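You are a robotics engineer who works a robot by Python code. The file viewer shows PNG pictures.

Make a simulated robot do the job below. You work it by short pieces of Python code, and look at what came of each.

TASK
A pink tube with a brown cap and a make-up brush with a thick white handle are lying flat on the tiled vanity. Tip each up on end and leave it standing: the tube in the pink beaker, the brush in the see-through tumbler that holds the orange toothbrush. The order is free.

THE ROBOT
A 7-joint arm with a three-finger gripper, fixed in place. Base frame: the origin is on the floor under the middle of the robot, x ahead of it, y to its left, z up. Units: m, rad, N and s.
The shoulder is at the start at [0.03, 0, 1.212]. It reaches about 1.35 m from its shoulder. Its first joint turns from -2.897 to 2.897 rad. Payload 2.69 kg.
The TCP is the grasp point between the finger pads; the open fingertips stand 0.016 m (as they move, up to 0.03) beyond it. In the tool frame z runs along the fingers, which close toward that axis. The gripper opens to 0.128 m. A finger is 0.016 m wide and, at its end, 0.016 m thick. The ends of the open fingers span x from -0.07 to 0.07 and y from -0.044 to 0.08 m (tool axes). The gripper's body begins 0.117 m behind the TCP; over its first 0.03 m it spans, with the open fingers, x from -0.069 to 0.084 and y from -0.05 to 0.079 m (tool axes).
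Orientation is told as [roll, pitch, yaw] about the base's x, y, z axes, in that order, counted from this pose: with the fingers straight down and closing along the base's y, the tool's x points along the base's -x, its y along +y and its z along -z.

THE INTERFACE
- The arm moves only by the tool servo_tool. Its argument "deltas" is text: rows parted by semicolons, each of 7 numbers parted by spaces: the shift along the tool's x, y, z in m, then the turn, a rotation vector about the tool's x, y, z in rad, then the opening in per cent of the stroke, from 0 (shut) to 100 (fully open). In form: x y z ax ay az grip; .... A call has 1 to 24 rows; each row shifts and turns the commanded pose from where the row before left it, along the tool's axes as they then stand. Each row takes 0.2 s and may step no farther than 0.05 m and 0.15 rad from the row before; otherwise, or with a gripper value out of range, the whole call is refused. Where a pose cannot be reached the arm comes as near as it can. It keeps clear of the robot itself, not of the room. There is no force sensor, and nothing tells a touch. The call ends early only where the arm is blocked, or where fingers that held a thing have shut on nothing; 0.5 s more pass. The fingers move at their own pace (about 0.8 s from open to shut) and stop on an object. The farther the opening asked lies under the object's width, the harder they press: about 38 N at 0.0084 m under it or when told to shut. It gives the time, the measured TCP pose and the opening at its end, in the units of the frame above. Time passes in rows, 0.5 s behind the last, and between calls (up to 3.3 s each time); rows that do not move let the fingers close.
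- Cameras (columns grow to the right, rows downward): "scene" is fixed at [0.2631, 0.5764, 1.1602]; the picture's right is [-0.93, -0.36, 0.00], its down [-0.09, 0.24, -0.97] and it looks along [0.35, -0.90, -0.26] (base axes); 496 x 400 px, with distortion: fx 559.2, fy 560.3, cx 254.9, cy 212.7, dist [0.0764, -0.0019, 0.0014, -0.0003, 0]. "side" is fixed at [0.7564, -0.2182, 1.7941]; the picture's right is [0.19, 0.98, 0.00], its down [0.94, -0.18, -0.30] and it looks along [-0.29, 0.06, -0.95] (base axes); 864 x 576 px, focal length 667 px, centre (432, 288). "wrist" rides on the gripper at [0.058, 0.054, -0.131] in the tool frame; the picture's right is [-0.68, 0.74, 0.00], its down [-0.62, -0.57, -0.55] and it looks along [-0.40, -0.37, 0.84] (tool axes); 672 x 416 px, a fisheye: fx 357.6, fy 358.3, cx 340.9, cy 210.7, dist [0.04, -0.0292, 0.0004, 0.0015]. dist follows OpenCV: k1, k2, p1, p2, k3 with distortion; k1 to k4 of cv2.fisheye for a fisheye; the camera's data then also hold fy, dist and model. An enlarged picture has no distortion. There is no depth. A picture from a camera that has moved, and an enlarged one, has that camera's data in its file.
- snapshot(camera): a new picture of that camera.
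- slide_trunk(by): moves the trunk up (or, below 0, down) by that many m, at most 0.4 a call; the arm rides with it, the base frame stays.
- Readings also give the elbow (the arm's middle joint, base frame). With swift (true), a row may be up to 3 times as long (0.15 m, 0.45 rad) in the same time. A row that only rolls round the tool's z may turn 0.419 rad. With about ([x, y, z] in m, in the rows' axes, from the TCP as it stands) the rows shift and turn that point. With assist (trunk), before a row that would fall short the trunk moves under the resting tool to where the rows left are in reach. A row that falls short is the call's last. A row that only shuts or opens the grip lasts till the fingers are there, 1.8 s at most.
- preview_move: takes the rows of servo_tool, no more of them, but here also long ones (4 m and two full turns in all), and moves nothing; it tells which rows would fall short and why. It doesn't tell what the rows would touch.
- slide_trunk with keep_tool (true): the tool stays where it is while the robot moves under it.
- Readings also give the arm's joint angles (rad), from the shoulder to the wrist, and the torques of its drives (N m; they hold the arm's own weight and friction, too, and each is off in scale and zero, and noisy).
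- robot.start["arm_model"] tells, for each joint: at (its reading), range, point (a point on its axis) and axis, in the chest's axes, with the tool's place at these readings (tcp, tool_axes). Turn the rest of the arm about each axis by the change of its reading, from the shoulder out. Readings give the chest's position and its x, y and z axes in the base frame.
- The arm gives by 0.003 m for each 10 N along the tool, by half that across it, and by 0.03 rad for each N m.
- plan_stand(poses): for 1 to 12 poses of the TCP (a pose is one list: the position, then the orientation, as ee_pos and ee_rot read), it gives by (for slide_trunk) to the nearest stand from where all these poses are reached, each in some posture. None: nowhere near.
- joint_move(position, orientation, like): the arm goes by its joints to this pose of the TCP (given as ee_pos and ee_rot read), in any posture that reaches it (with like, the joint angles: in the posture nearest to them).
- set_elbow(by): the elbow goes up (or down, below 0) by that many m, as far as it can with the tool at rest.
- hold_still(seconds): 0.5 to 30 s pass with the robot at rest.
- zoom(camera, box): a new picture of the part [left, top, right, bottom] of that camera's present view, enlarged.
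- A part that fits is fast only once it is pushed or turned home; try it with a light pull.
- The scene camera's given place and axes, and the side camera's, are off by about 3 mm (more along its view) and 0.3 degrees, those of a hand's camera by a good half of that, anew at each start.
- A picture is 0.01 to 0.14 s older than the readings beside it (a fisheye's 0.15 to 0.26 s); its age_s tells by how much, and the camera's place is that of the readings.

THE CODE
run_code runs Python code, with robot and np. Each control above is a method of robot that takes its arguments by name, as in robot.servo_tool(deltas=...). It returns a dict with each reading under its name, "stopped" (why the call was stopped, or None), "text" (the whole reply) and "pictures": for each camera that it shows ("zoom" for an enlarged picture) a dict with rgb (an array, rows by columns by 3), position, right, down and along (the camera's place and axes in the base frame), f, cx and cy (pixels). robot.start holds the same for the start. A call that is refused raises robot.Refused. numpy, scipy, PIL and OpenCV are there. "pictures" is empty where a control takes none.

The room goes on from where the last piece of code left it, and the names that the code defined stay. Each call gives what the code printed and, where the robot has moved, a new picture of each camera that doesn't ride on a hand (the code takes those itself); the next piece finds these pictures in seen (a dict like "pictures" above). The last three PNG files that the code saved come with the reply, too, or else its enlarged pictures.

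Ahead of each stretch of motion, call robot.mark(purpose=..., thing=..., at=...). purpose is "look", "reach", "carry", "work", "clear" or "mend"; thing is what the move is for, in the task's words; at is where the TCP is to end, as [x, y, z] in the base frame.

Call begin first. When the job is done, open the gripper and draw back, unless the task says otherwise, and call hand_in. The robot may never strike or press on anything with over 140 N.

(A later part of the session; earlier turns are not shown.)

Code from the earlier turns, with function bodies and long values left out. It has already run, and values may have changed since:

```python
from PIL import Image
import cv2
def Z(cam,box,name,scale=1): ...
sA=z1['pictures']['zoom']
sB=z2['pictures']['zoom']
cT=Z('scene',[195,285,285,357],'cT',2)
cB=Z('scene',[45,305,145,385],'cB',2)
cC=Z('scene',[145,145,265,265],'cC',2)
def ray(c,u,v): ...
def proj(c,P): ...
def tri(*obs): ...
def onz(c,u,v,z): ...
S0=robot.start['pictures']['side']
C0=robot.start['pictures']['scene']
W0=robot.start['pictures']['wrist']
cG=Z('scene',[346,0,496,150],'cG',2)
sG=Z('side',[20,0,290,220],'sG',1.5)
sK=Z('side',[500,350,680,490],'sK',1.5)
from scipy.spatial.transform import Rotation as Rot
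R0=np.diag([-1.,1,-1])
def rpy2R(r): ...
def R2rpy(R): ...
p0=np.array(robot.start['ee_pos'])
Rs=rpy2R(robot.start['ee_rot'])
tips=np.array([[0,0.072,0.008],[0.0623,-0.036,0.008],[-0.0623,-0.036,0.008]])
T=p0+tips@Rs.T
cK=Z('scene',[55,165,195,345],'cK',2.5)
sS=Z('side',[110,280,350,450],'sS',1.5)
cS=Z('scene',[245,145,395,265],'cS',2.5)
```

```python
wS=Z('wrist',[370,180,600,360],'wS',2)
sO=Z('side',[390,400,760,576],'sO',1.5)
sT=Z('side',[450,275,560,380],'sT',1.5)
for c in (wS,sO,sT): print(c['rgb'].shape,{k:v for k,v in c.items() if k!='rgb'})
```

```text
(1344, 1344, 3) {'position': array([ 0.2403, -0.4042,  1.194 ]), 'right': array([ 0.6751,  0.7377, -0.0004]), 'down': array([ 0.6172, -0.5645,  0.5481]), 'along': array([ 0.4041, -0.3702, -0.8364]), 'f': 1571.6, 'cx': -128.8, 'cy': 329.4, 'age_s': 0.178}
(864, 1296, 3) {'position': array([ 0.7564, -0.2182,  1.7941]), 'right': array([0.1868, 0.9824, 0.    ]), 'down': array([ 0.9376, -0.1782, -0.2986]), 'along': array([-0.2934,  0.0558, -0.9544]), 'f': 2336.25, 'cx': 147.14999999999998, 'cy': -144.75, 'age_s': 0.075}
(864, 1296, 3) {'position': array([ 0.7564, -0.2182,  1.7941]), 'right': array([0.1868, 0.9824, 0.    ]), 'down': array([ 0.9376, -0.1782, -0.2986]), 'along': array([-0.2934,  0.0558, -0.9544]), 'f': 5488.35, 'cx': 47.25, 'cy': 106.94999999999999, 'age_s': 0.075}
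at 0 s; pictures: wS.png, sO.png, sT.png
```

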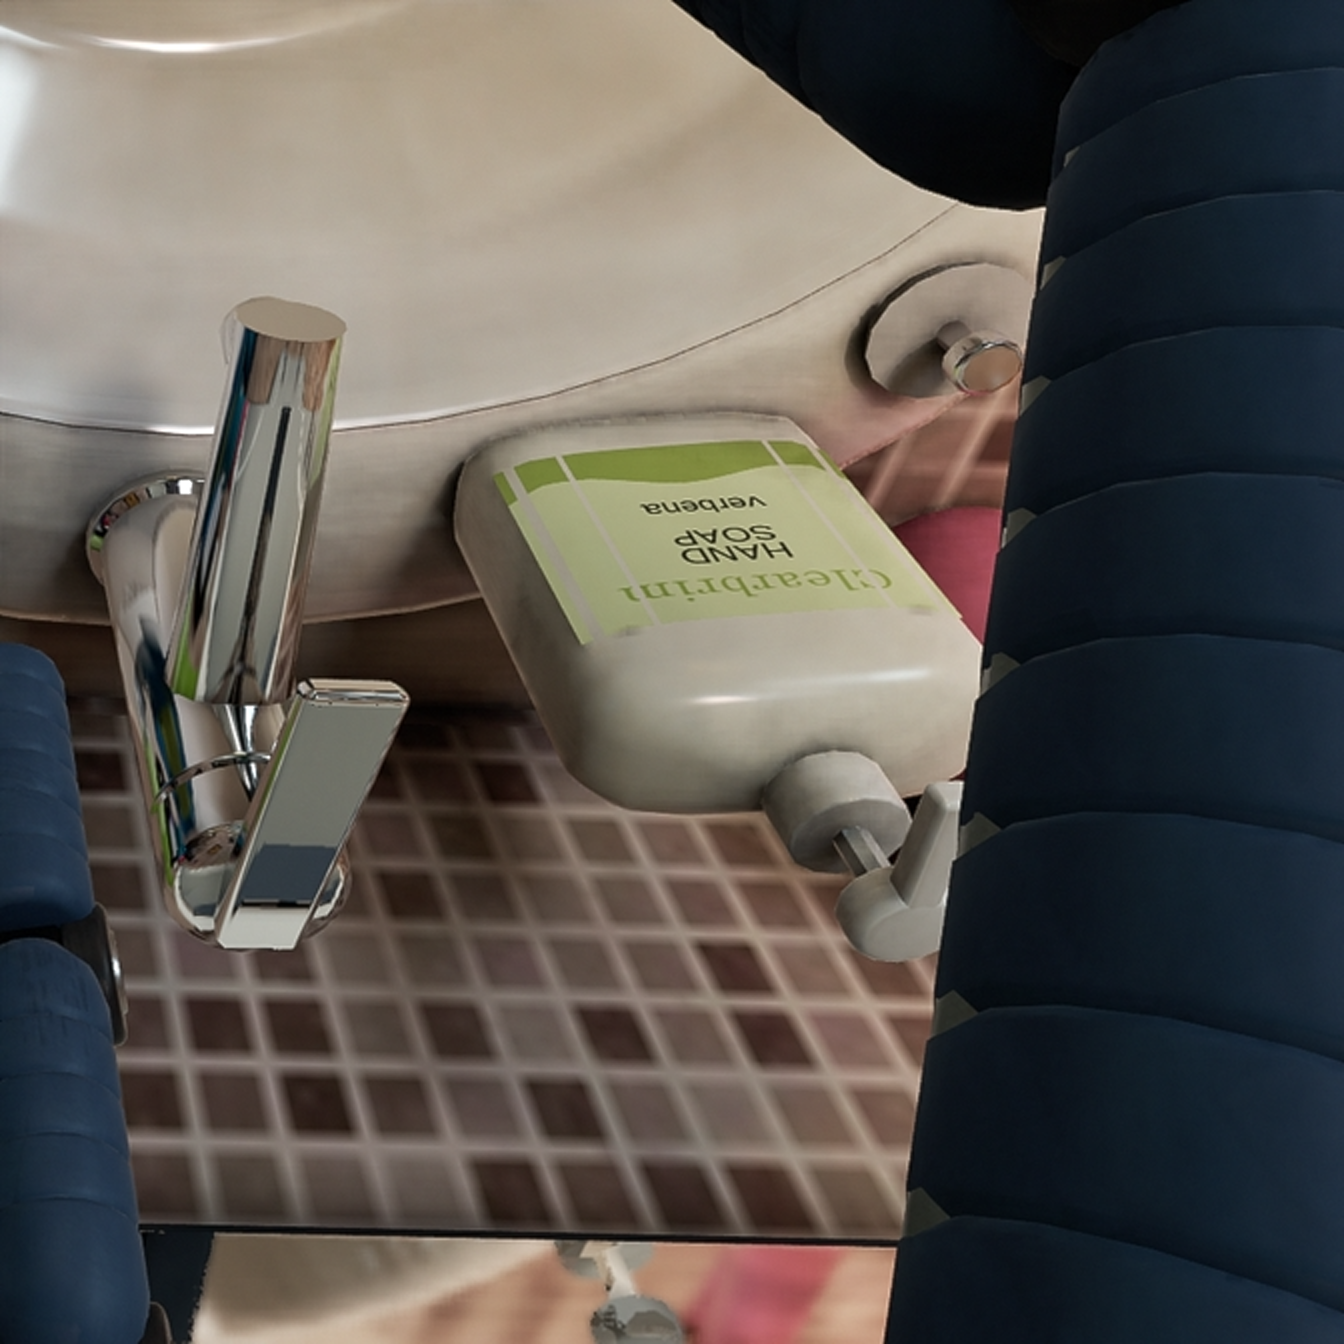

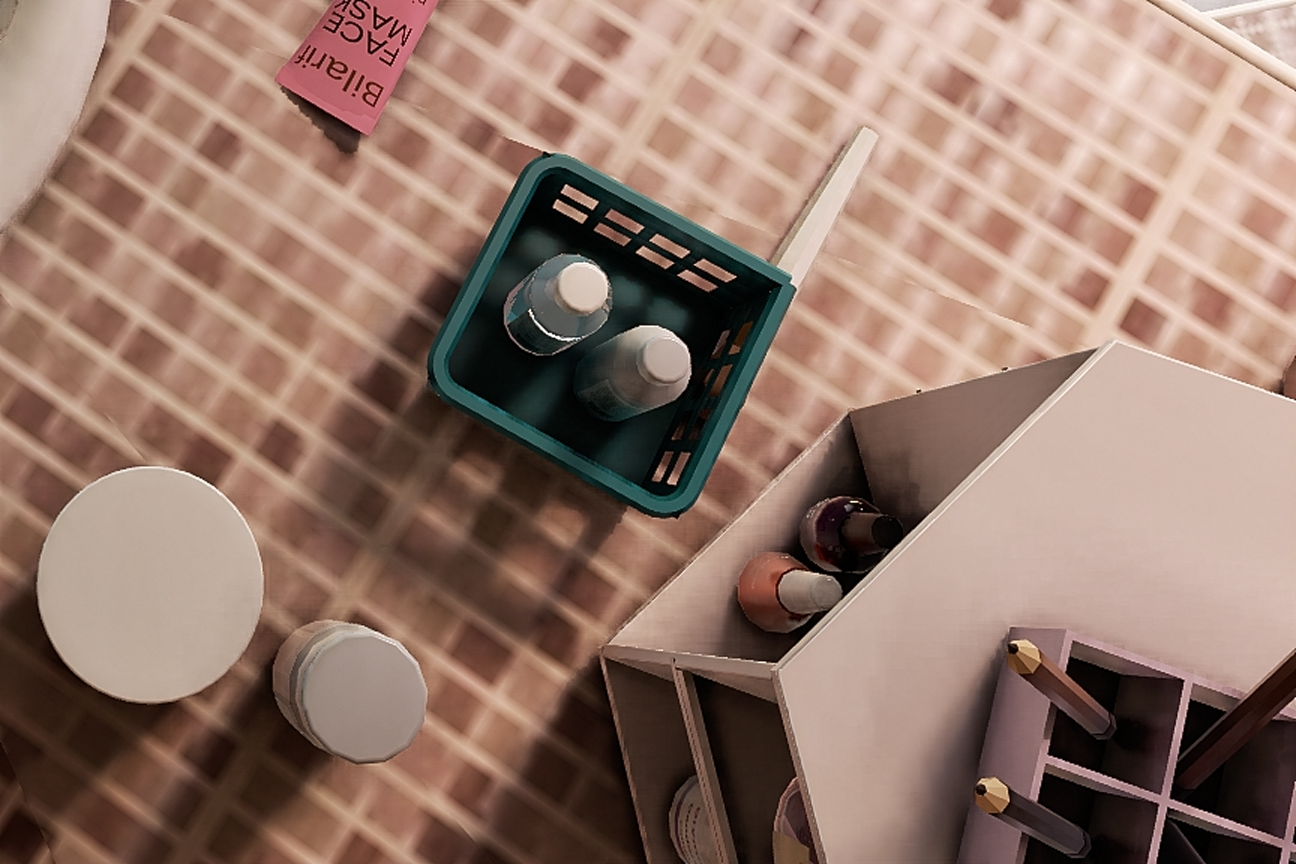

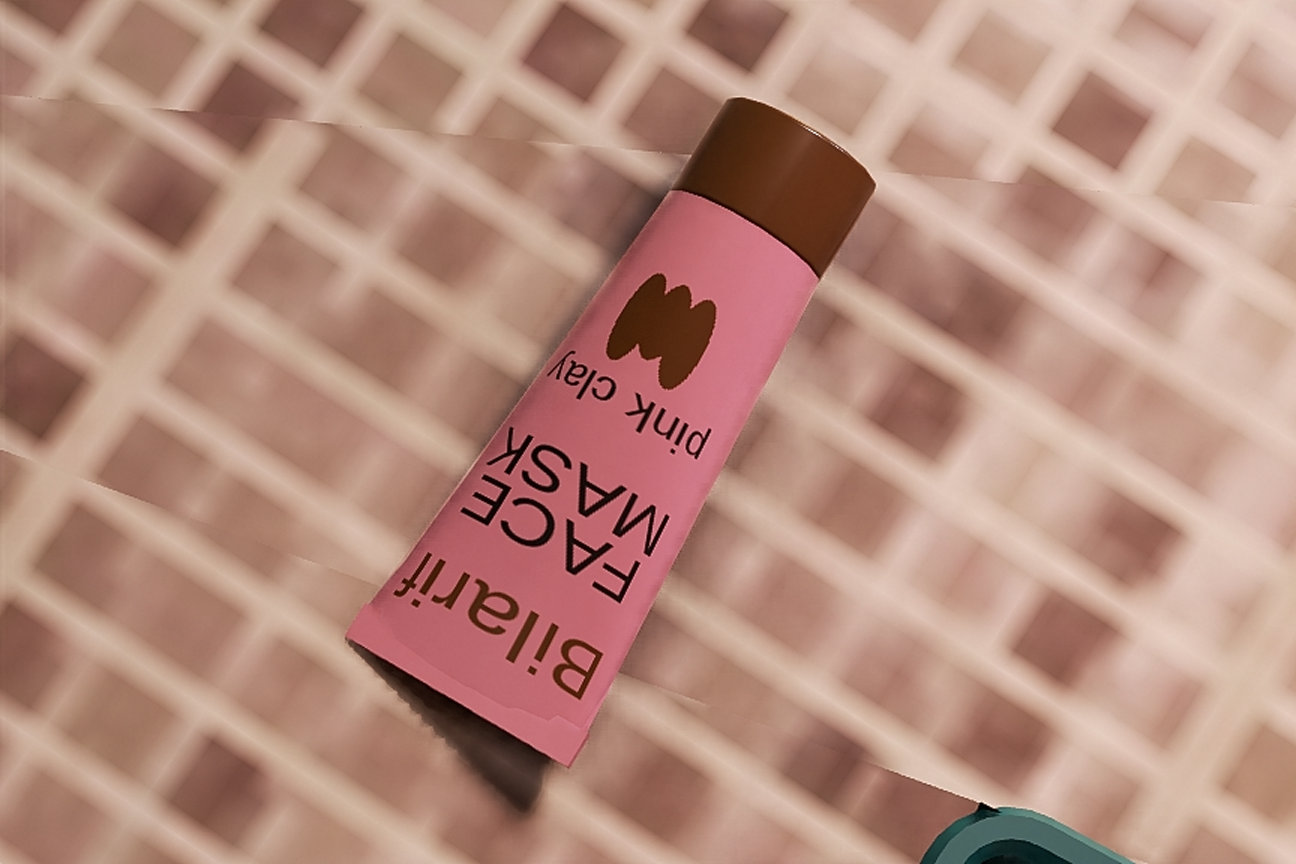

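```python
from scipy.optimize import least_squares
for c in (sA,sB,sG,sK,sS,sO,sT,S0): c['cam']='side'
for c in (cT,cB,cC,cG,cK,cS,C0): c['cam']='scene'
for c in (wS,W0): c['cam']='wrist'
OBS={
'crimp1':[(sT,571,767),(cT,154,224)],
'crimp2':[(sT,345,636),(cT,488,242)],
'capend':[(sT,802,143),(cT,710,533)],
'brushend':[(sK,945,106),(cB,534,692)],
'beaker':[(sB,259,262),(cC,568,362)],
'tumbler':[(sB,483,319),(cC,360,322)],
'cotton':[(sO,150,584),(cC,170,392)],
'mist':[(sO,366,698),(cK,520,82)],
'bot1':[(sK,440,378),(cK,667,471)],
'bot2':[(sK,589,506),(cK,503,423)],
'bask_fl':[(sK,809,368),(cK,428,692)],
'bask_fr':[(sK,374,140),(cK,863,603)],
'bask_bl':[(sK,609,785),(cK,339,551)],
'plug':[(sS,1112,639),(cS,157,756),(wS,990,367)],
'pump':[(sS,645,609),(cS,325,125)],
'spout':[(sS,590,115),(cS,992,535),(wS,291,319)],
'hand1':[(sS,430,143),(cS,893,153),(wS,409,698)],
'hand2':[(sS,365,102),(cS,965,148),(wS,303,696)],
'org_b1':[(sO,850,410),(cK,197,903)],
'org_b2':[(sO,601,650),(cK,300,674)],
'org_t1':[(sO,1114,341),(C0,77/3,352/3)],
'org_t2':[(sO,776,668),(C0,149/3,323/3)],
'drain':[(sS,922,69),(W0,412,81.5)],
}
ends=np.array([[0,0.072,0.016],[0.0623,-0.036,0.016],[-0.0623,-0.036,0.016]])
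E=p0+ends@Rs.T
CTRL=[(cG,673,719,E[0]),(cG,887,691,E[1]),(cG,497,674,E[2]),(sG,911,566,E[0]),(sG,584,798,E[2])]
CAMS=['scene','side','wrist']
def corr(c,x):
    i=CAMS.index(c['cam']);t=x[6*i:6*i+3];r=x[6*i+3:6*i+6]
    M=np.stack([c['right'],c['down'],c['along']],1)
    U,_,Vt=np.linalg.svd(M);M=U@Vt
    M2=M@Rot.from_rotvec(r).as_matrix()
    d=dict(c);d['position']=c['position']+M@t;d['right'],d['down'],d['along']=M2.T
    return d
def BA():
    global XC,PT
    names=list(OBS)
    x0=np.concatenate([np.zeros(18)]+[tri(*OBS[n])[0] for n in names])
    sig=np.array([.003,.003,.005,.005,.005,.005]*2+[.0017,.0017,.003,.003,.003,.003])
    def rr(c,u,v,P,x):
        cc=corr(c,x);o,d=ray(cc,u,v);e=np.cross(d,P-o);return e
    def res(x):
        r=[x[:18]/sig]
        for k,n in enumerate(names):
            for c,u,v in OBS[n]: r.append(rr(c,u,v,x[18+3*k:21+3*k],x)/0.0007)
        for c,u,v,P in CTRL: r.append(rr(c,u,v,P,x)/0.0008)
        return np.concatenate(r)
    s=least_squares(res,x0,loss='soft_l1',x_scale=0.003)
    XC=s.x[:18];PT={n:s.x[18+3*k:21+3*k] for k,n in enumerate(names)}
    print(XC.reshape(3,6))
    for n in names: print(n,PT[n],[round(1000*np.linalg.norm(rr(c,u,v,PT[n],s.x)),1) for c,u,v in OBS[n]])
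    print([round(1000*np.linalg.norm(rr(c,u,v,P,s.x)),1) for c,u,v,P in CTRL])
BA()
def K(c): return corr(c,XC)
```

```text
[[-0.0006 -0.0007 -0.003   0.0048 -0.0061 -0.0012]
 [-0.0007  0.0014  0.0013 -0.0011 -0.0007 -0.0019]
 [-0.0009  0.0002  0.0011 -0.0003 -0.0018  0.001 ]]
crimp1 [ 0.5991 -0.0947  0.8259] [np.float64(0.1), np.float64(0.1)]
crimp2 [ 0.5661 -0.1284  0.8146] [np.float64(0.2), np.float64(0.2)]
capend [ 0.4954 -0.0292  0.8316] [np.float64(0.3), np.float64(0.3)]
brushend [0.6357 0.112  0.8219] [np.float64(0.0), np.float64(0.0)]
beaker [ 0.7254 -0.3889  0.9054] [np.float64(0.1), np.float64(0.1)]
tumbler [ 0.7561 -0.3176  0.9302] [np.float64(0.1), np.float64(0.1)]
cotton [ 0.7575 -0.2182  0.9327] [np.float64(0.0), np.float64(0.0)]
mist [ 0.8053 -0.1557  0.9836] [np.float64(0.2), np.float64(0.2)]
bot1 [ 0.6838 -0.0405  0.9153] [np.float64(0.1), np.float64(0.1)]
bot2 [ 0.7162 -0.0196  0.9303] [np.float64(0.3), np.float64(0.3)]
bask_fl [0.694  0.0445 0.8876] [np.float64(0.1), np.float64(0.1)]
bask_fr [ 0.6278 -0.0373  0.8892] [np.float64(0.3), np.float64(0.3)]
bask_bl [ 0.7708 -0.0206  0.8893] [np.float64(0.0), np.float64(0.0)]
plug [ 0.6103 -0.3485  0.8542] [np.float64(0.3), np.float64(0.0), np.float64(0.3)]
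pump [ 0.603  -0.439   0.9839] [np.float64(0.3), np.float64(0.3)]
spout [ 0.4471 -0.4662  0.8927] [np.float64(0.6), np.float64(0.5), np.float64(0.6)]
hand1 [ 0.4768 -0.4819  0.9783] [np.float64(0.1), np.float64(0.2), np.float64(0.1)]
hand2 [ 0.463  -0.4971  0.9779] [np.float64(0.2), np.float64(0.1), np.float64(0.2)]
org_b1 [0.7443 0.0687 0.837 ] [np.float64(0.3), np.float64(0.3)]
org_b2 [ 0.8137 -0.0511  0.8374] [np.float64(0.1), np.float64(0.1)]
org_t1 [0.7429 0.0692 1.1025] [np.float64(0.2), np.float64(0.2)]
org_t2 [ 0.812  -0.0507  1.1032] [np.float64(0.4), np.float64(0.5)]
drain [ 0.3863 -0.4067  0.7021] [np.float64(0.0), np.float64(0.0)]
[np.float64(0.2), np.float64(0.5), np.float64(0.4), np.float64(0.4), np.float64(0.6)]
at 0 s; pictures: none, as the robot has not moved
```

```python
# counter height from shadow tip, texture seams
print('shadow tip',tri((K(sT),528,815),(K(cT),135,272)))
print('seam pt',tri((K(sK),857,322),(K(cB),560,502)))
# cap radius
o,d=ray(K(cT),710,533);dist=np.linalg.norm(PT['capend']-o)
for a,b in [((590,545),(830,510)),((735,402),(690,667))]:
    print('cap dia',np.linalg.norm(ray(K(cT),*a)[1]-ray(K(cT),*b)[1])*dist)
for a,b,z in [((728,101),(876,184),.831),((672,189),(820,279),.83),((368,604),(586,736),.821),((520,398),(703,506),.825)]:
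    A=onz(K(sT),*a,z);B=onz(K(sT),*b,z);print('w',np.linalg.norm(A-B),(A+B)/2)
for n,a,b,z in [('beaker',(138,265),(380,258),.9054),('beaker',(265,134),(255,391),.9054),('beaker in',(145,265),(374,258),.9054),('tumb',(383,320),(582,318),.930),('tumb',(485,216),(485,421),.930),('tumb in',(391,320),(574,318),.930),('beak bot',(310,169),(310,356),.82),('tumb bot',(515,240),(515,386),.82)]:
    A=onz(K(sB),*a,z);B=onz(K(sB),*b,z);print(n,np.linalg.norm(A-B),(A+B)/2)
print('tooth top',tri((K(sB),457,490),(K(cC),222,82)))
print('tooth bristle top',tri((K(sB),459,448),(K(cC),260,76)))
print('tooth bot',tri((K(sB),516,258),(K(cC),420,700)))
# brush axis
for n,u,v,z in [('end',534,692,.8219),('max',441,425,.8255),('h/f',421,366,.8262),('f/b',397,298,.8275),('bmax',377,238,.829)]:
    print(n,onz(K(cB),u,v,z))
print(onz(K(sK),945,106,.8219),onz(K(sK),803,350,.8255),onz(K(sK),772,333,.8255),onz(K(sK),828,365,.8255))
for z in (.812,.815,.818):
    print(z,'basket bottom corners',onz(K(cB),517,363,z),onz(K(cK),841,877,z),onz(K(cK),388,838,z), 'beaker front',onz(K(cC),580,683,z),'tumb front',onz(K(cC),375,733,z))
print('mirror strip',tri((K(sB),80,371),(K(cC),538,22)))
print('mirror 2',tri((K(W0),375/2,768/2),(K(cG),490,708)))
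print('front edge',onz(K(S0),270,113/2,.815),onz(K(S0),1100/2,447/2,.815),onz(K(S0),1600/2,745/2,.815))
```

```text
shadow tip (array([ 0.605 , -0.1023,  0.815 ]), array([0.0007, 0.0007]))
seam pt (array([0.6731, 0.0729, 0.8182]), array([0.0098, 0.0098]))
cap dia 0.028019821824822277
cap dia 0.03038767983698824
w 0.030855312203859692 [ 0.4949 -0.0292  0.831 ]
w 0.031388526067968846 [ 0.5097 -0.043   0.83  ]
w 0.0454918849732798 [ 0.5779 -0.1069  0.821 ]
w 0.03822839524784549 [ 0.544  -0.0751  0.825 ]
beaker 0.07813654216799501 [ 0.7253 -0.3889  0.9054]
beaker 0.07933426053532783 [ 0.7251 -0.3885  0.9054]
beaker in 0.07393550295623834 [ 0.7253 -0.3887  0.9054]
tumb 0.06214498035972821 [ 0.7561 -0.3177  0.93  ]
tumb 0.06080703988346356 [ 0.7558 -0.3169  0.93  ]
tumb in 0.05714719093176134 [ 0.7561 -0.3177  0.93  ]
beak bot 0.06336043435449787 [ 0.7256 -0.3875  0.82  ]
tumb bot 0.048879633928352095 [ 0.7559 -0.3187  0.82  ]
tooth top (array([ 0.8008, -0.3241,  0.995 ]), array([0.0004, 0.0004]))
tooth bristle top (array([ 0.7887, -0.3222,  0.9976]), array([0.0008, 0.0008]))
tooth bot (array([ 0.7384, -0.3151,  0.8208]), array([0.0006, 0.0006]))
end [0.6356 0.112  0.8219]
max [0.6808 0.0691 0.8255]
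h/f [0.692  0.0584 0.8262]
f/b [0.7049 0.0462 0.8275]
bmax [0.7162 0.0355 0.829 ]
[0.6357 0.112  0.8219] [0.6855 0.0624 0.8255] [0.6803 0.0564 0.8255] [0.6899 0.0672 0.8255]
0.812 basket bottom corners [0.6988 0.031  0.812 ] [ 0.6398 -0.0417  0.812 ] [ 0.7612 -0.0184  0.812 ] beaker front [ 0.714  -0.3694  0.812 ] tumb front [ 0.7496 -0.3068  0.812 ]
0.815 basket bottom corners [0.6951 0.0357 0.815 ] [ 0.6366 -0.0363  0.815 ] [ 0.757  -0.0133  0.815 ] beaker front [ 0.7101 -0.3612  0.815 ] tumb front [ 0.7454 -0.2992  0.815 ]
0.818 basket bottom corners [0.6913 0.0404 0.818 ] [ 0.6333 -0.031   0.818 ] [ 0.7527 -0.0082  0.818 ] beaker front [ 0.7062 -0.3531  0.818 ] tumb front [ 0.7412 -0.2916  0.818 ]
mirror strip (array([ 0.7494, -0.4241,  1.0014]), array([0.0006, 0.0006]))
mirror 2 (array([ 0.3881, -0.7822,  1.0024]), array([0.0003, 0.0003]))
front edge [-0.0039 -0.3597  0.815 ] [0.3872 0.0405 0.815 ] [0.6866 0.347  0.815 ]
at 0 s; pictures: none, as the robot has not moved
```

```python
def onplane(c,u,v,P,n):
    o,d=ray(c,u,v);return o+d*((P-o)@n)/(d@n)
for name,rad,pts in [('R',np.array([-.866,-.5,0]),[(850,270),(952,441),(935,573),(887,692)]),('L',np.array([.866,-.5,0]),[(598,270),(481,436),(474,560),(497,675)])]:
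    n=np.cross(rad,[0,0,1])
    print(name,[np.round([(onplane(K(cG),u,v,p0,n)-p0)@rad,p0[2]-onplane(K(cG),u,v,p0,n)[2]],4) for u,v in pts])
n=np.array([0,1.,0])
for u,v in [(575,90),(913,90),(562,250),(897,250),(640,20),(855,20),(745,50)]: print((u,v),onplane(K(cG),u,v,p0,n)-p0)
print('box',Rs.T@(tri((K(cG),541,238),(K(sG),681,484))[0]-p0),Rs.T@(tri((K(cG),497,238),(K(sG),584,548))[0]-p0))
print('cam corners',[Rs.T@(onz(K(sG),u,v,z)-p0) for u,v,z in [(735,55,1.2),(733,127,1.19),(688,15,1.21),(665,138,1.2)]])
print('org face',onz(K(sO),1296,403,1.103),onz(K(S0),1685/2,940/2,1.103))
print('pencils',tri((K(sO),1012,648),(K(C0),87/3,14/3)),tri((K(sO),980,790),(K(C0),66/3,20/3)))
print('sink edge',[onz(K(S0),u/2,v/2,.825) for u,v in [(845,620),(820,740),(760,820),(660,875),(800,460)]])
uu=np.array([1,1,0])/2**.5;ww=np.array([1,-1,0])/2**.5;zz=np.array([0,0,1.])
from scipy.spatial.transform import Slerp
from scipy.interpolate import CubicSpline, PchipInterpolator
last=robot.start
def cur(): return np.array(last['ee_pos']),rpy2R(last['ee_rot'])
def rows_from(poses,start=None):
    p,R=start if start is not None else cur();out=[]
    for q,Q,g in poses:
        d=R.T@(q-p);a=Rot.from_matrix(R.T@Q).as_rotvec()
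        out.append(list(d)+list(a)+[g]);p,R=q,Q
    return np.array(out)
def txt(rows): return '; '.join(' '.join('%.5f'%x for x in r) for r in rows)
def info(rows): print(len(rows),'rows; max step',np.linalg.norm(rows[:,:3],axis=1).max().round(4),np.linalg.norm(rows[:,3:6],axis=1).max().round(4))
def ease(t,a=0.25):
    t=np.clip(t,0,1);v=1/(1-a)
    return np.where(t<a,v*t*t/(2*a),np.where(t>1-a,1-v*(1-t)**2/(2*a),v*(t-a/2)))
def bez(P,t):
    P=[np.array(p,float) for p in P]
    while len(P)>1: P=[a*(1-t)+b*t for a,b in zip(P[:-1],P[1:])]
    return P[0]
def slerp(A,B,t): return A@Rot.from_rotvec(Rot.from_matrix(A.T@B).as_rotvec()*float(t)).as_matrix()
def pct(o): return 100*o/0.128
crimp=(PT['crimp1']+PT['crimp2'])/2;ax=crimp-PT['capend'];print(np.linalg.norm(ax),ax/np.linalg.norm(ax));ah=ax*[1,1,0];ah/=np.linalg.norm(ah)
yawT=np.arctan2(ah[1],ah[0])-np.pi/2;RT=rpy2R([0,0,yawT]);gT=crimp-ah*(0.0326-0.008);print(yawT,gT)
pre=np.array([gT[0],gT[1],0.90])
N=20
poses=[(bez([p0,(p0+pre)/2*[1,1,0]+[0,0,1.07],pre+[0,0,.13],pre],float(ease(i/N,.2))),slerp(Rs,RT,ease(i/N,.2)),100+(pct(0.074)-100)*min(1,i/12)) for i in range(1,N+1)]
rows=rows_from(poses);info(rows)
print(robot.preview_move(deltas=txt(rows))['text'])
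def Rh(psi,pitch=0.):
    z=np.array([np.cos(psi)*np.cos(pitch),np.sin(psi)*np.cos(pitch),-np.sin(pitch)]);x=np.cross(zz,z);x/=np.linalg.norm(x);return np.stack([x,np.cross(z,x),z],1)
RP=Rh(np.radians(-42));print(robot.plan_stand(poses=[list(gT[:2])+[0.846]+list(R2rpy(RT)),list(np.array([.7254,-.3889,.935])-RP[:,2]*.024)+list(R2rpy(RP)),[0.688,0.056,0.845,0,0,0.26]])['text'])
```

```text
R [array([ 0.0435, -0.1176]), array([ 0.0852, -0.0643]), array([ 0.0843, -0.0219]), array([0.0718, 0.0168])]
L [array([ 0.0452, -0.1182]), array([ 0.0861, -0.0641]), array([ 0.0853, -0.0223]), array([0.0725, 0.0162])]
(575, 90) [0.0489 0.     0.1729]
(913, 90) [-0.0504  0.      0.1701]
(562, 250) [0.0491 0.     0.1241]
(897, 250) [-0.0506  0.      0.1231]
(640, 20) [0.0309 0.     0.1932]
(855, 20) [-0.0319  0.      0.191 ]
(745, 50) [-0.0009  0.      0.1833]
box [-0.0522  0.0469 -0.1264] [-0.0676  0.0214 -0.1274]
cam corners [array([ 0.0705,  0.0743, -0.1367]), array([ 0.0558,  0.0691, -0.1267]), array([ 0.0768,  0.0656, -0.1467]), array([ 0.0471,  0.0537, -0.1367])]
org face [0.7696 0.1153 1.103 ] [0.8086 0.188  1.103 ]
pencils (array([ 0.8075, -0.0282,  1.2319]), array([0.0004, 0.0004])) (array([ 0.8347, -0.0445,  1.2318]), array([0.0003, 0.0003]))
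sink edge [array([ 0.4922, -0.1838,  0.825 ]), array([ 0.5784, -0.2183,  0.825 ]), array([ 0.6275, -0.2708,  0.825 ]), array([ 0.6526, -0.3468,  0.825 ]), array([ 0.3584, -0.195 ,  0.825 ])]
0.12042790080748789 [ 0.7236 -0.6837 -0.0941]
-2.327866220077484 [ 0.5647 -0.0947  0.8203]
20 rows; max step 0.0414 0.1456
every row is in reach
by: 0.0
at 0 s; pictures: scene, side
```

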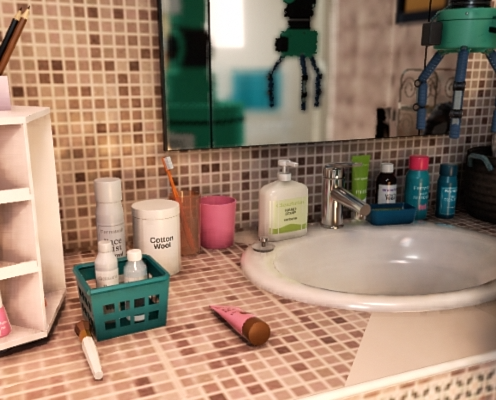

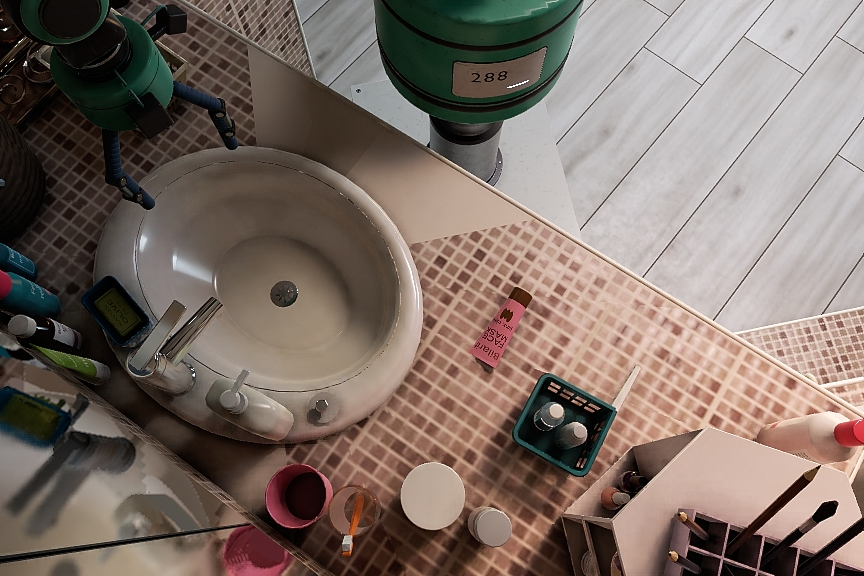

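```python
def go(rows,**k):
    global last
    last=robot.servo_tool(deltas=txt(rows),**k);print(last['text']);return last
def ext(o): r=o/2+.008;return .016+np.sqrt(.0677**2-(r-.0307)**2)-.0537
def ZZ(cam,box,name,scale=1):
    z=Z(cam,box,name,scale);z['cam']=cam;return z
def snap(cam,name,scale=2):
    z=dict(robot.snapshot(camera=cam)['pictures'][cam]);z['cam']=cam
    z['rgb']=cv2.resize(z['rgb'],None,fx=scale,fy=scale,interpolation=cv2.INTER_CUBIC)
    for k in ('f','fy','cx','cy'):
        if k in z: z[k]=z[k]*scale
    Image.fromarray(z['rgb']).save(name+'.png');return z
pre=np.array([gT[0],gT[1],0.885])
poses=[(bez([p0,(p0+pre)/2*[1,1,0]+[0,0,1.07],pre+[0,0,.13],pre],float(ease(i/N,.2))),slerp(Rs,RT,ease(i/N,.2)),100+(pct(0.074)-100)*min(1,i/12)) for i in range(1,N+1)]
rows=rows_from(poses);info(rows)
robot.mark(purpose='reach',thing='pink tube with a brown cap',at=[float(gT[0]),float(gT[1]),0.846])
go(rows)
W1=snap('wrist','W1')
c1=ZZ('scene',[165,240,305,352],'c1',2.5)
p,R=cur();o=last['opening'];r=o/2+.008
F=p+np.array([[0,r,ext(o)],[.866*r,-.5*r,ext(o)],[-.866*r,-.5*r,ext(o)]])@R.T
print(proj(K(c1),F),proj(K(W1),F),proj(K(W1),[PT['crimp1'],PT['crimp2'],PT['capend']]))
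```

```text
20 rows; max step 0.0414 0.1456
time: 4.5
ee_pos: [0.5654, -0.0958, 0.8851]
ee_rot: [-0.006, -0.001, -2.331]
opening: 0.0737
joint angles: [0.178, 0.25, 0.634, 1.866, 0.01, 0.398, 2.142]
joint torques: [-0.88, -33.47, -25.14, -9.15, -0.12, 0.07, 0.01]
elbow: [0.336, -0.054, 1.6192]
joints allow a turn about the tool's z of: [0.873, -5.061]
trunk travel left (down, up): [-0.159, 0.191]
chest position: [-0.0003, 0.0003, 1.211]
chest axes: [[1.0, 0.0003, 0.0001], [-0.0003, 1.0, 0.0], [-0.0001, 0.0, 1.0]]
[[475.9274 336.5449]
 [399.7917 520.6511]
 [858.7264 436.7949]] [[841.595  223.6347]
 [522.0847 289.7671]
 [730.6689 478.8712]] [[702.6274 174.1264]
 [804.1145 281.1275]
 [482.0392 480.4169]]
at 4 s; pictures: scene, side, W1.png, c1.png
```

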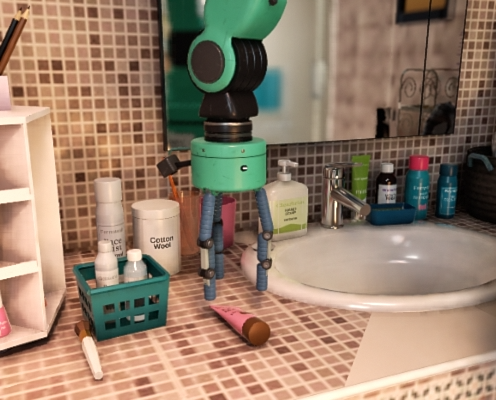

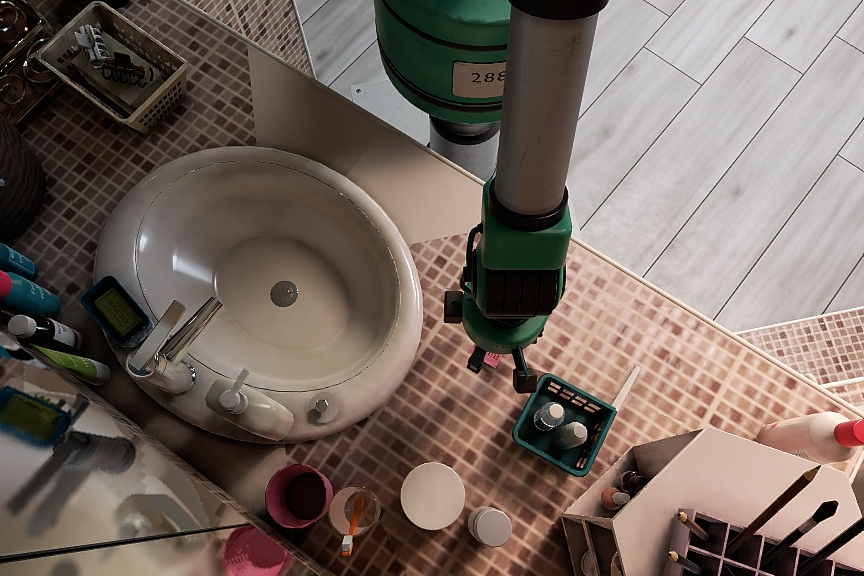

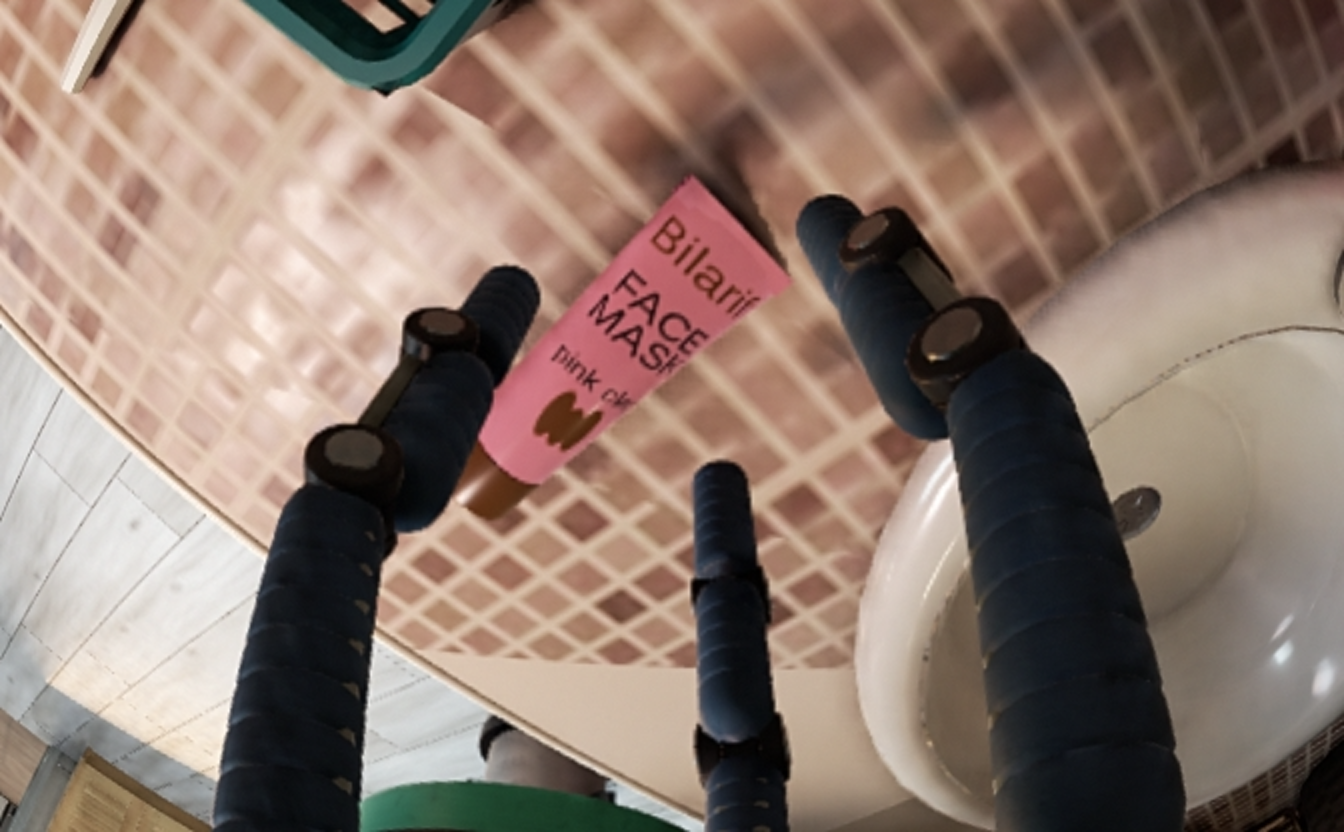

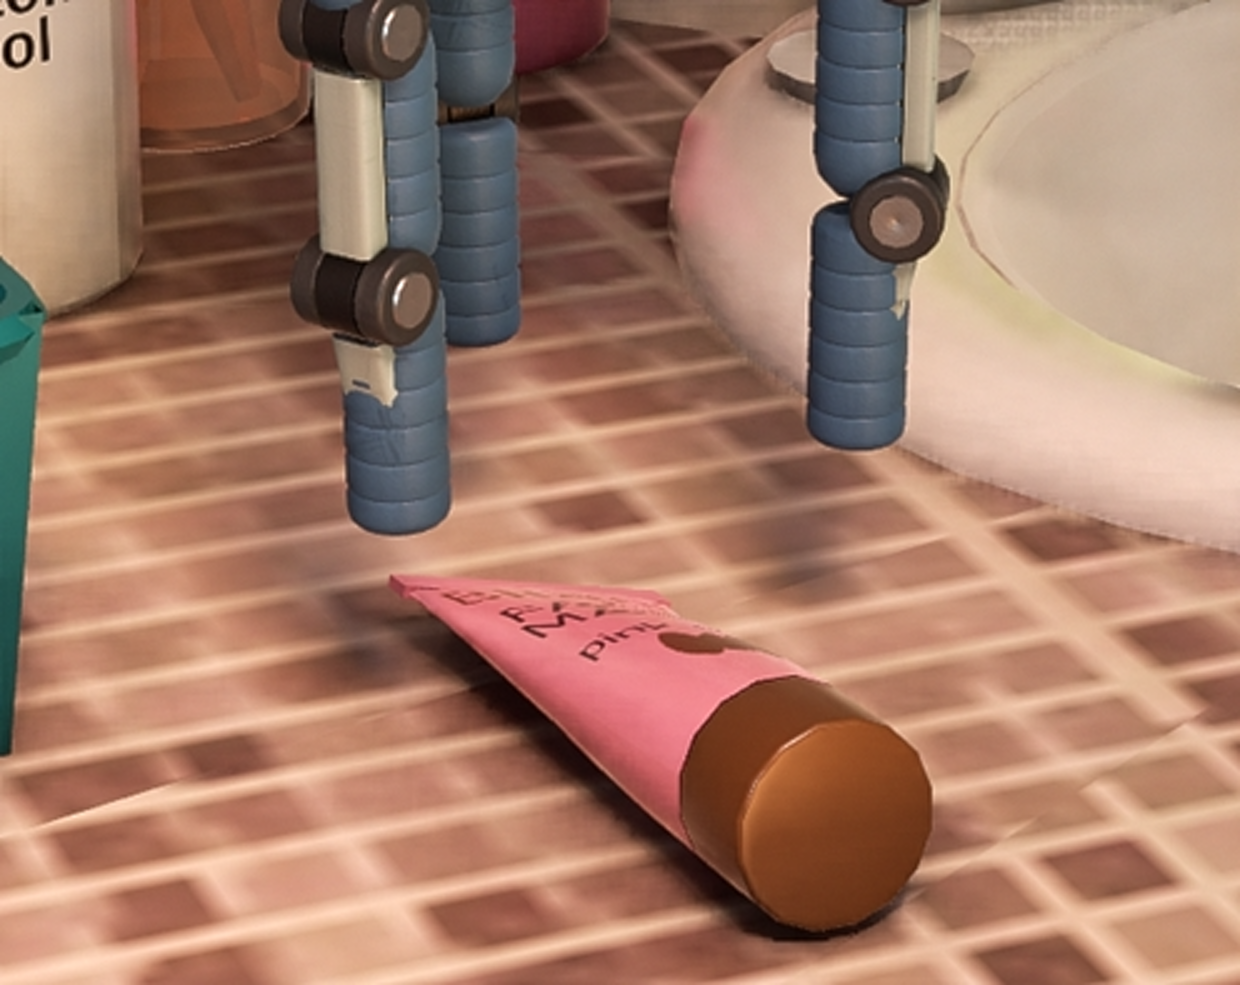

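```python
w1=ZZ('wrist',[215,75,445,275],'w1',2)
OBS['crimp1'].append((W1,691,174));OBS['crimp2'].append((W1,791,279));OBS['bask_fr'].append((W1,386,96));OBS['brushend'].append((W1,71,88))
CTRL+=[(c1,478,331,F[0]),(c1,399,517,F[1]),(c1,856,433,F[2]),(W1,829,226,F[0]),(W1,509,294,F[1]),(W1,719,484,F[2])]
BA()
print(proj(K(w1),F),proj(K(w1),[PT['crimp1'],PT['crimp2'],PT['capend']]))
print('shadow tip',tri((K(sT),528,815),(K(cT),135,272)))
print('cap bottom',onplane(K(cT),690,667,PT['capend'],ah))
```

```text
[[-0.0001  0.0003 -0.0041  0.0054 -0.007  -0.002 ]
 [-0.0004  0.002   0.0014 -0.0004 -0.0002 -0.0024]
 [ 0.0022 -0.0003  0.0015 -0.0001 -0.0055  0.0028]]
crimp1 [ 0.5991 -0.094   0.8254] [np.float64(0.2), np.float64(0.2), np.float64(0.2)]
crimp2 [ 0.5661 -0.1273  0.814 ] [np.float64(0.2), np.float64(0.7), np.float64(0.8)]
capend [ 0.4952 -0.0284  0.8312] [np.float64(0.2), np.float64(0.2)]
brushend [0.6353 0.113  0.8213] [np.float64(0.2), np.float64(0.1), np.float64(0.2)]
beaker [ 0.7256 -0.3881  0.9052] [np.float64(0.0), np.float64(0.0)]
tumbler [ 0.7562 -0.3168  0.9299] [np.float64(0.0), np.float64(0.0)]
cotton [ 0.7576 -0.2174  0.9323] [np.float64(0.0), np.float64(0.0)]
mist [ 0.8054 -0.1549  0.9832] [np.float64(0.1), np.float64(0.1)]
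bot1 [ 0.6838 -0.0396  0.9148] [np.float64(0.1), np.float64(0.1)]
bot2 [ 0.7161 -0.0187  0.9298] [np.float64(0.3), np.float64(0.3)]
bask_fl [0.6939 0.0455 0.887 ] [np.float64(0.1), np.float64(0.1)]
bask_fr [ 0.6279 -0.0368  0.8885] [np.float64(0.6), np.float64(0.3), np.float64(0.4)]
bask_bl [ 0.7708 -0.0197  0.8887] [np.float64(0.0), np.float64(0.0)]
plug [ 0.6105 -0.3479  0.8541] [np.float64(0.2), np.float64(0.1), np.float64(0.2)]
pump [ 0.6032 -0.4383  0.9838] [np.float64(0.3), np.float64(0.3)]
spout [ 0.4474 -0.465   0.8929] [np.float64(0.3), np.float64(0.8), np.float64(0.6)]
hand1 [ 0.4771 -0.4807  0.9784] [np.float64(0.5), np.float64(0.0), np.float64(0.4)]
hand2 [ 0.4633 -0.4958  0.9781] [np.float64(0.7), np.float64(0.1), np.float64(0.6)]
org_b1 [0.7442 0.0697 0.8364] [np.float64(0.2), np.float64(0.2)]
org_b2 [ 0.8137 -0.0501  0.8368] [np.float64(0.1), np.float64(0.1)]
org_t1 [0.743  0.0701 1.102 ] [np.float64(0.1), np.float64(0.1)]
org_t2 [ 0.8122 -0.0499  1.1028] [np.float64(0.5), np.float64(0.6)]
drain [ 0.3868 -0.4055  0.7035] [np.float64(0.1), np.float64(0.1)]
[np.float64(0.2), np.float64(0.5), np.float64(0.7), np.float64(0.3), np.float64(0.9), np.float64(0.3), np.float64(0.3), np.float64(0.5), np.float64(0.6), np.float64(0.8), np.float64(1.3)]
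[[1157.9044  338.0586]
 [ 267.7724  530.6251]
 [ 849.7471 1048.7393]] [[ 764.1057  198.9946]
 [1044.9491  502.3839]
 [ 162.0854 1055.679 ]]
shadow tip (array([ 0.6049, -0.1015,  0.8145]), array([0.0006, 0.0006]))
cap bottom [ 0.4971 -0.0264  0.8147]
at 4 s; pictures: w1.png
```

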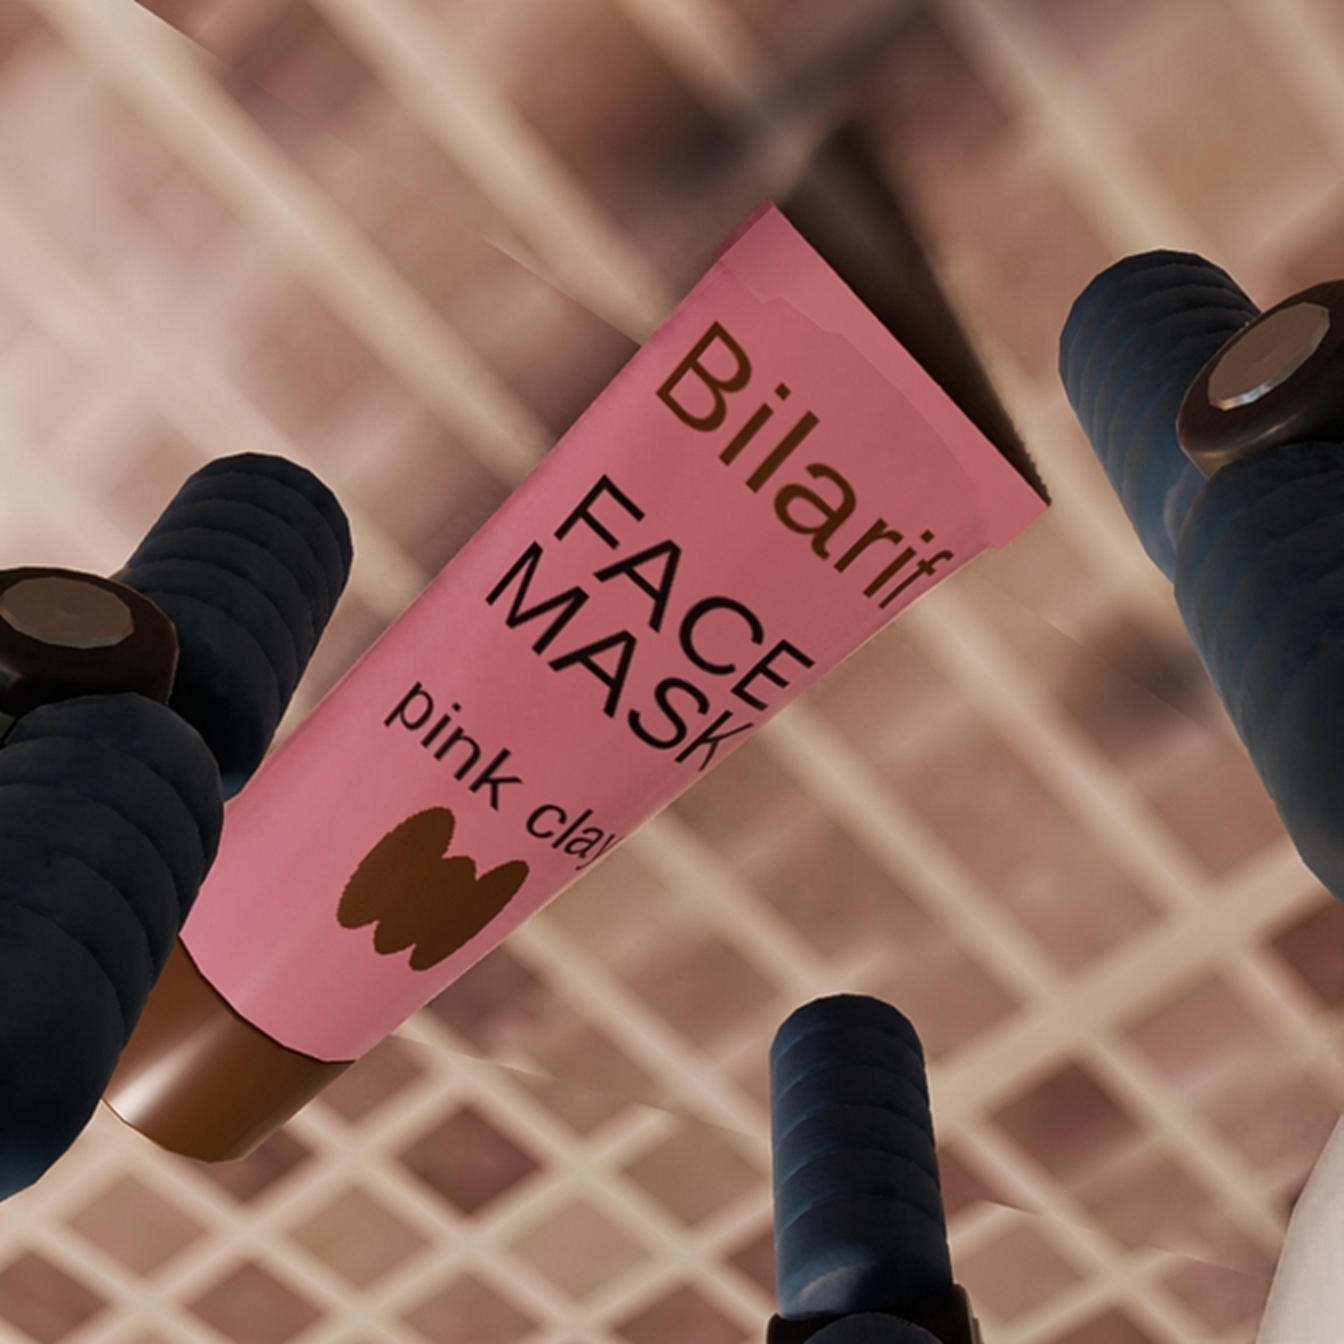

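```python
def ortho(c,ctr,z,half=0.02,res=0.0004):
    g=np.arange(-half,half,res);X,Y=np.meshgrid(g,g)
    P=np.stack([X.ravel()+ctr[0],Y.ravel()+ctr[1],np.full(X.size,z)],1)
    uv=proj(K(c),P).astype(np.float32)-0.5
    im=cv2.remap(cv2.cvtColor(c['rgb'],cv2.COLOR_RGB2GRAY).astype(np.float32),uv[:,0].reshape(X.shape),uv[:,1].reshape(X.shape),cv2.INTER_LINEAR)
    im=cv2.GaussianBlur(im,(0,0),2)-cv2.GaussianBlur(im,(0,0),12)
    return (im-im.mean())/(im.std()+1e-6)
def sweep(a,b,ctr):
    zs=np.arange(0.808,0.820,0.0003);s=[(ortho(a,ctr,z)*ortho(b,ctr,z)).mean() for z in zs];i=np.argmax(s);return round(zs[i],4),round(float(s[i]),2)
for ctr in [(0.57,-0.02),(0.55,0.0),(0.59,-0.17)]:
    print(ctr,sweep(sA,c1,ctr),sweep(sA,W1,ctr),sweep(c1,W1,ctr))
for ctr in [(0.62,0.065),(0.685,0.115)]:
    print(ctr,sweep(sK,cB,ctr))
```

```text
(0.57, -0.02) (np.float64(0.8134), 0.94) (np.float64(0.8197), 0.34) (np.float64(0.8134), 0.25)
(0.55, 0.0) (np.float64(0.8131), 0.52) (np.float64(0.8158), 0.25) (np.float64(0.8134), 0.24)
(0.59, -0.17) (np.float64(0.8137), 0.46) (np.float64(0.8134), 0.22) (np.float64(0.814), 0.57)
(0.62, 0.065) (np.float64(0.8131), 0.27)
(0.685, 0.115) (np.float64(0.8134), 0.5)
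at 4 s; pictures: none, as the robot has not moved
```

```python
ZT=0.8134
crimp=(PT['crimp1']+PT['crimp2'])/2;ax=crimp-PT['capend'];ah=ax*[1,1,0];ah/=np.linalg.norm(ah)
yawT=np.arctan2(ah[1],ah[0])-np.pi/2;RT=rpy2R([0,0,yawT]);gT=crimp-ah*(0.0240);gT[2]=ZT+0.0312;print(gT,yawT)
p,R=cur()
poses=[(p+(gT-p)*t,slerp(R,RT,t),pct(o)) for t,o in [(.3,.074),(.7,.074),(.93,.074),(1,.074),(1,.056),(1,.040),(1,.040)]]
go(rows_from(poses))
w2=ZZ('wrist',[215,75,445,305],'w2',1.5)
c2=ZZ('scene',[190,270,290,352],'c2',2.5)
```

```text
[ 0.5651 -0.0942  0.8446] -2.325848733707285
time: 7.0
ee_pos: [0.5642, -0.0936, 0.8434]
ee_rot: [0.001, -0.001, -2.328]
opening: 0.0467
joint angles: [0.173, 0.305, 0.67, 1.838, -0.007, 0.326, 2.162]
joint torques: [-0.55, -34.64, -24.96, -7.61, 0.13, 0.04, -0.05]
elbow: [0.3612, -0.0578, 1.5917]
joints allow a turn about the tool's z of: [0.873, -5.061]
trunk travel left (down, up): [-0.159, 0.191]
chest position: [-0.0001, 0.0003, 1.211]
chest axes: [[1.0, 0.0003, -0.0001], [-0.0003, 1.0, 0.0], [0.0001, 0.0, 1.0]]
at 7 s; pictures: scene, side, w2.png, c2.png
```

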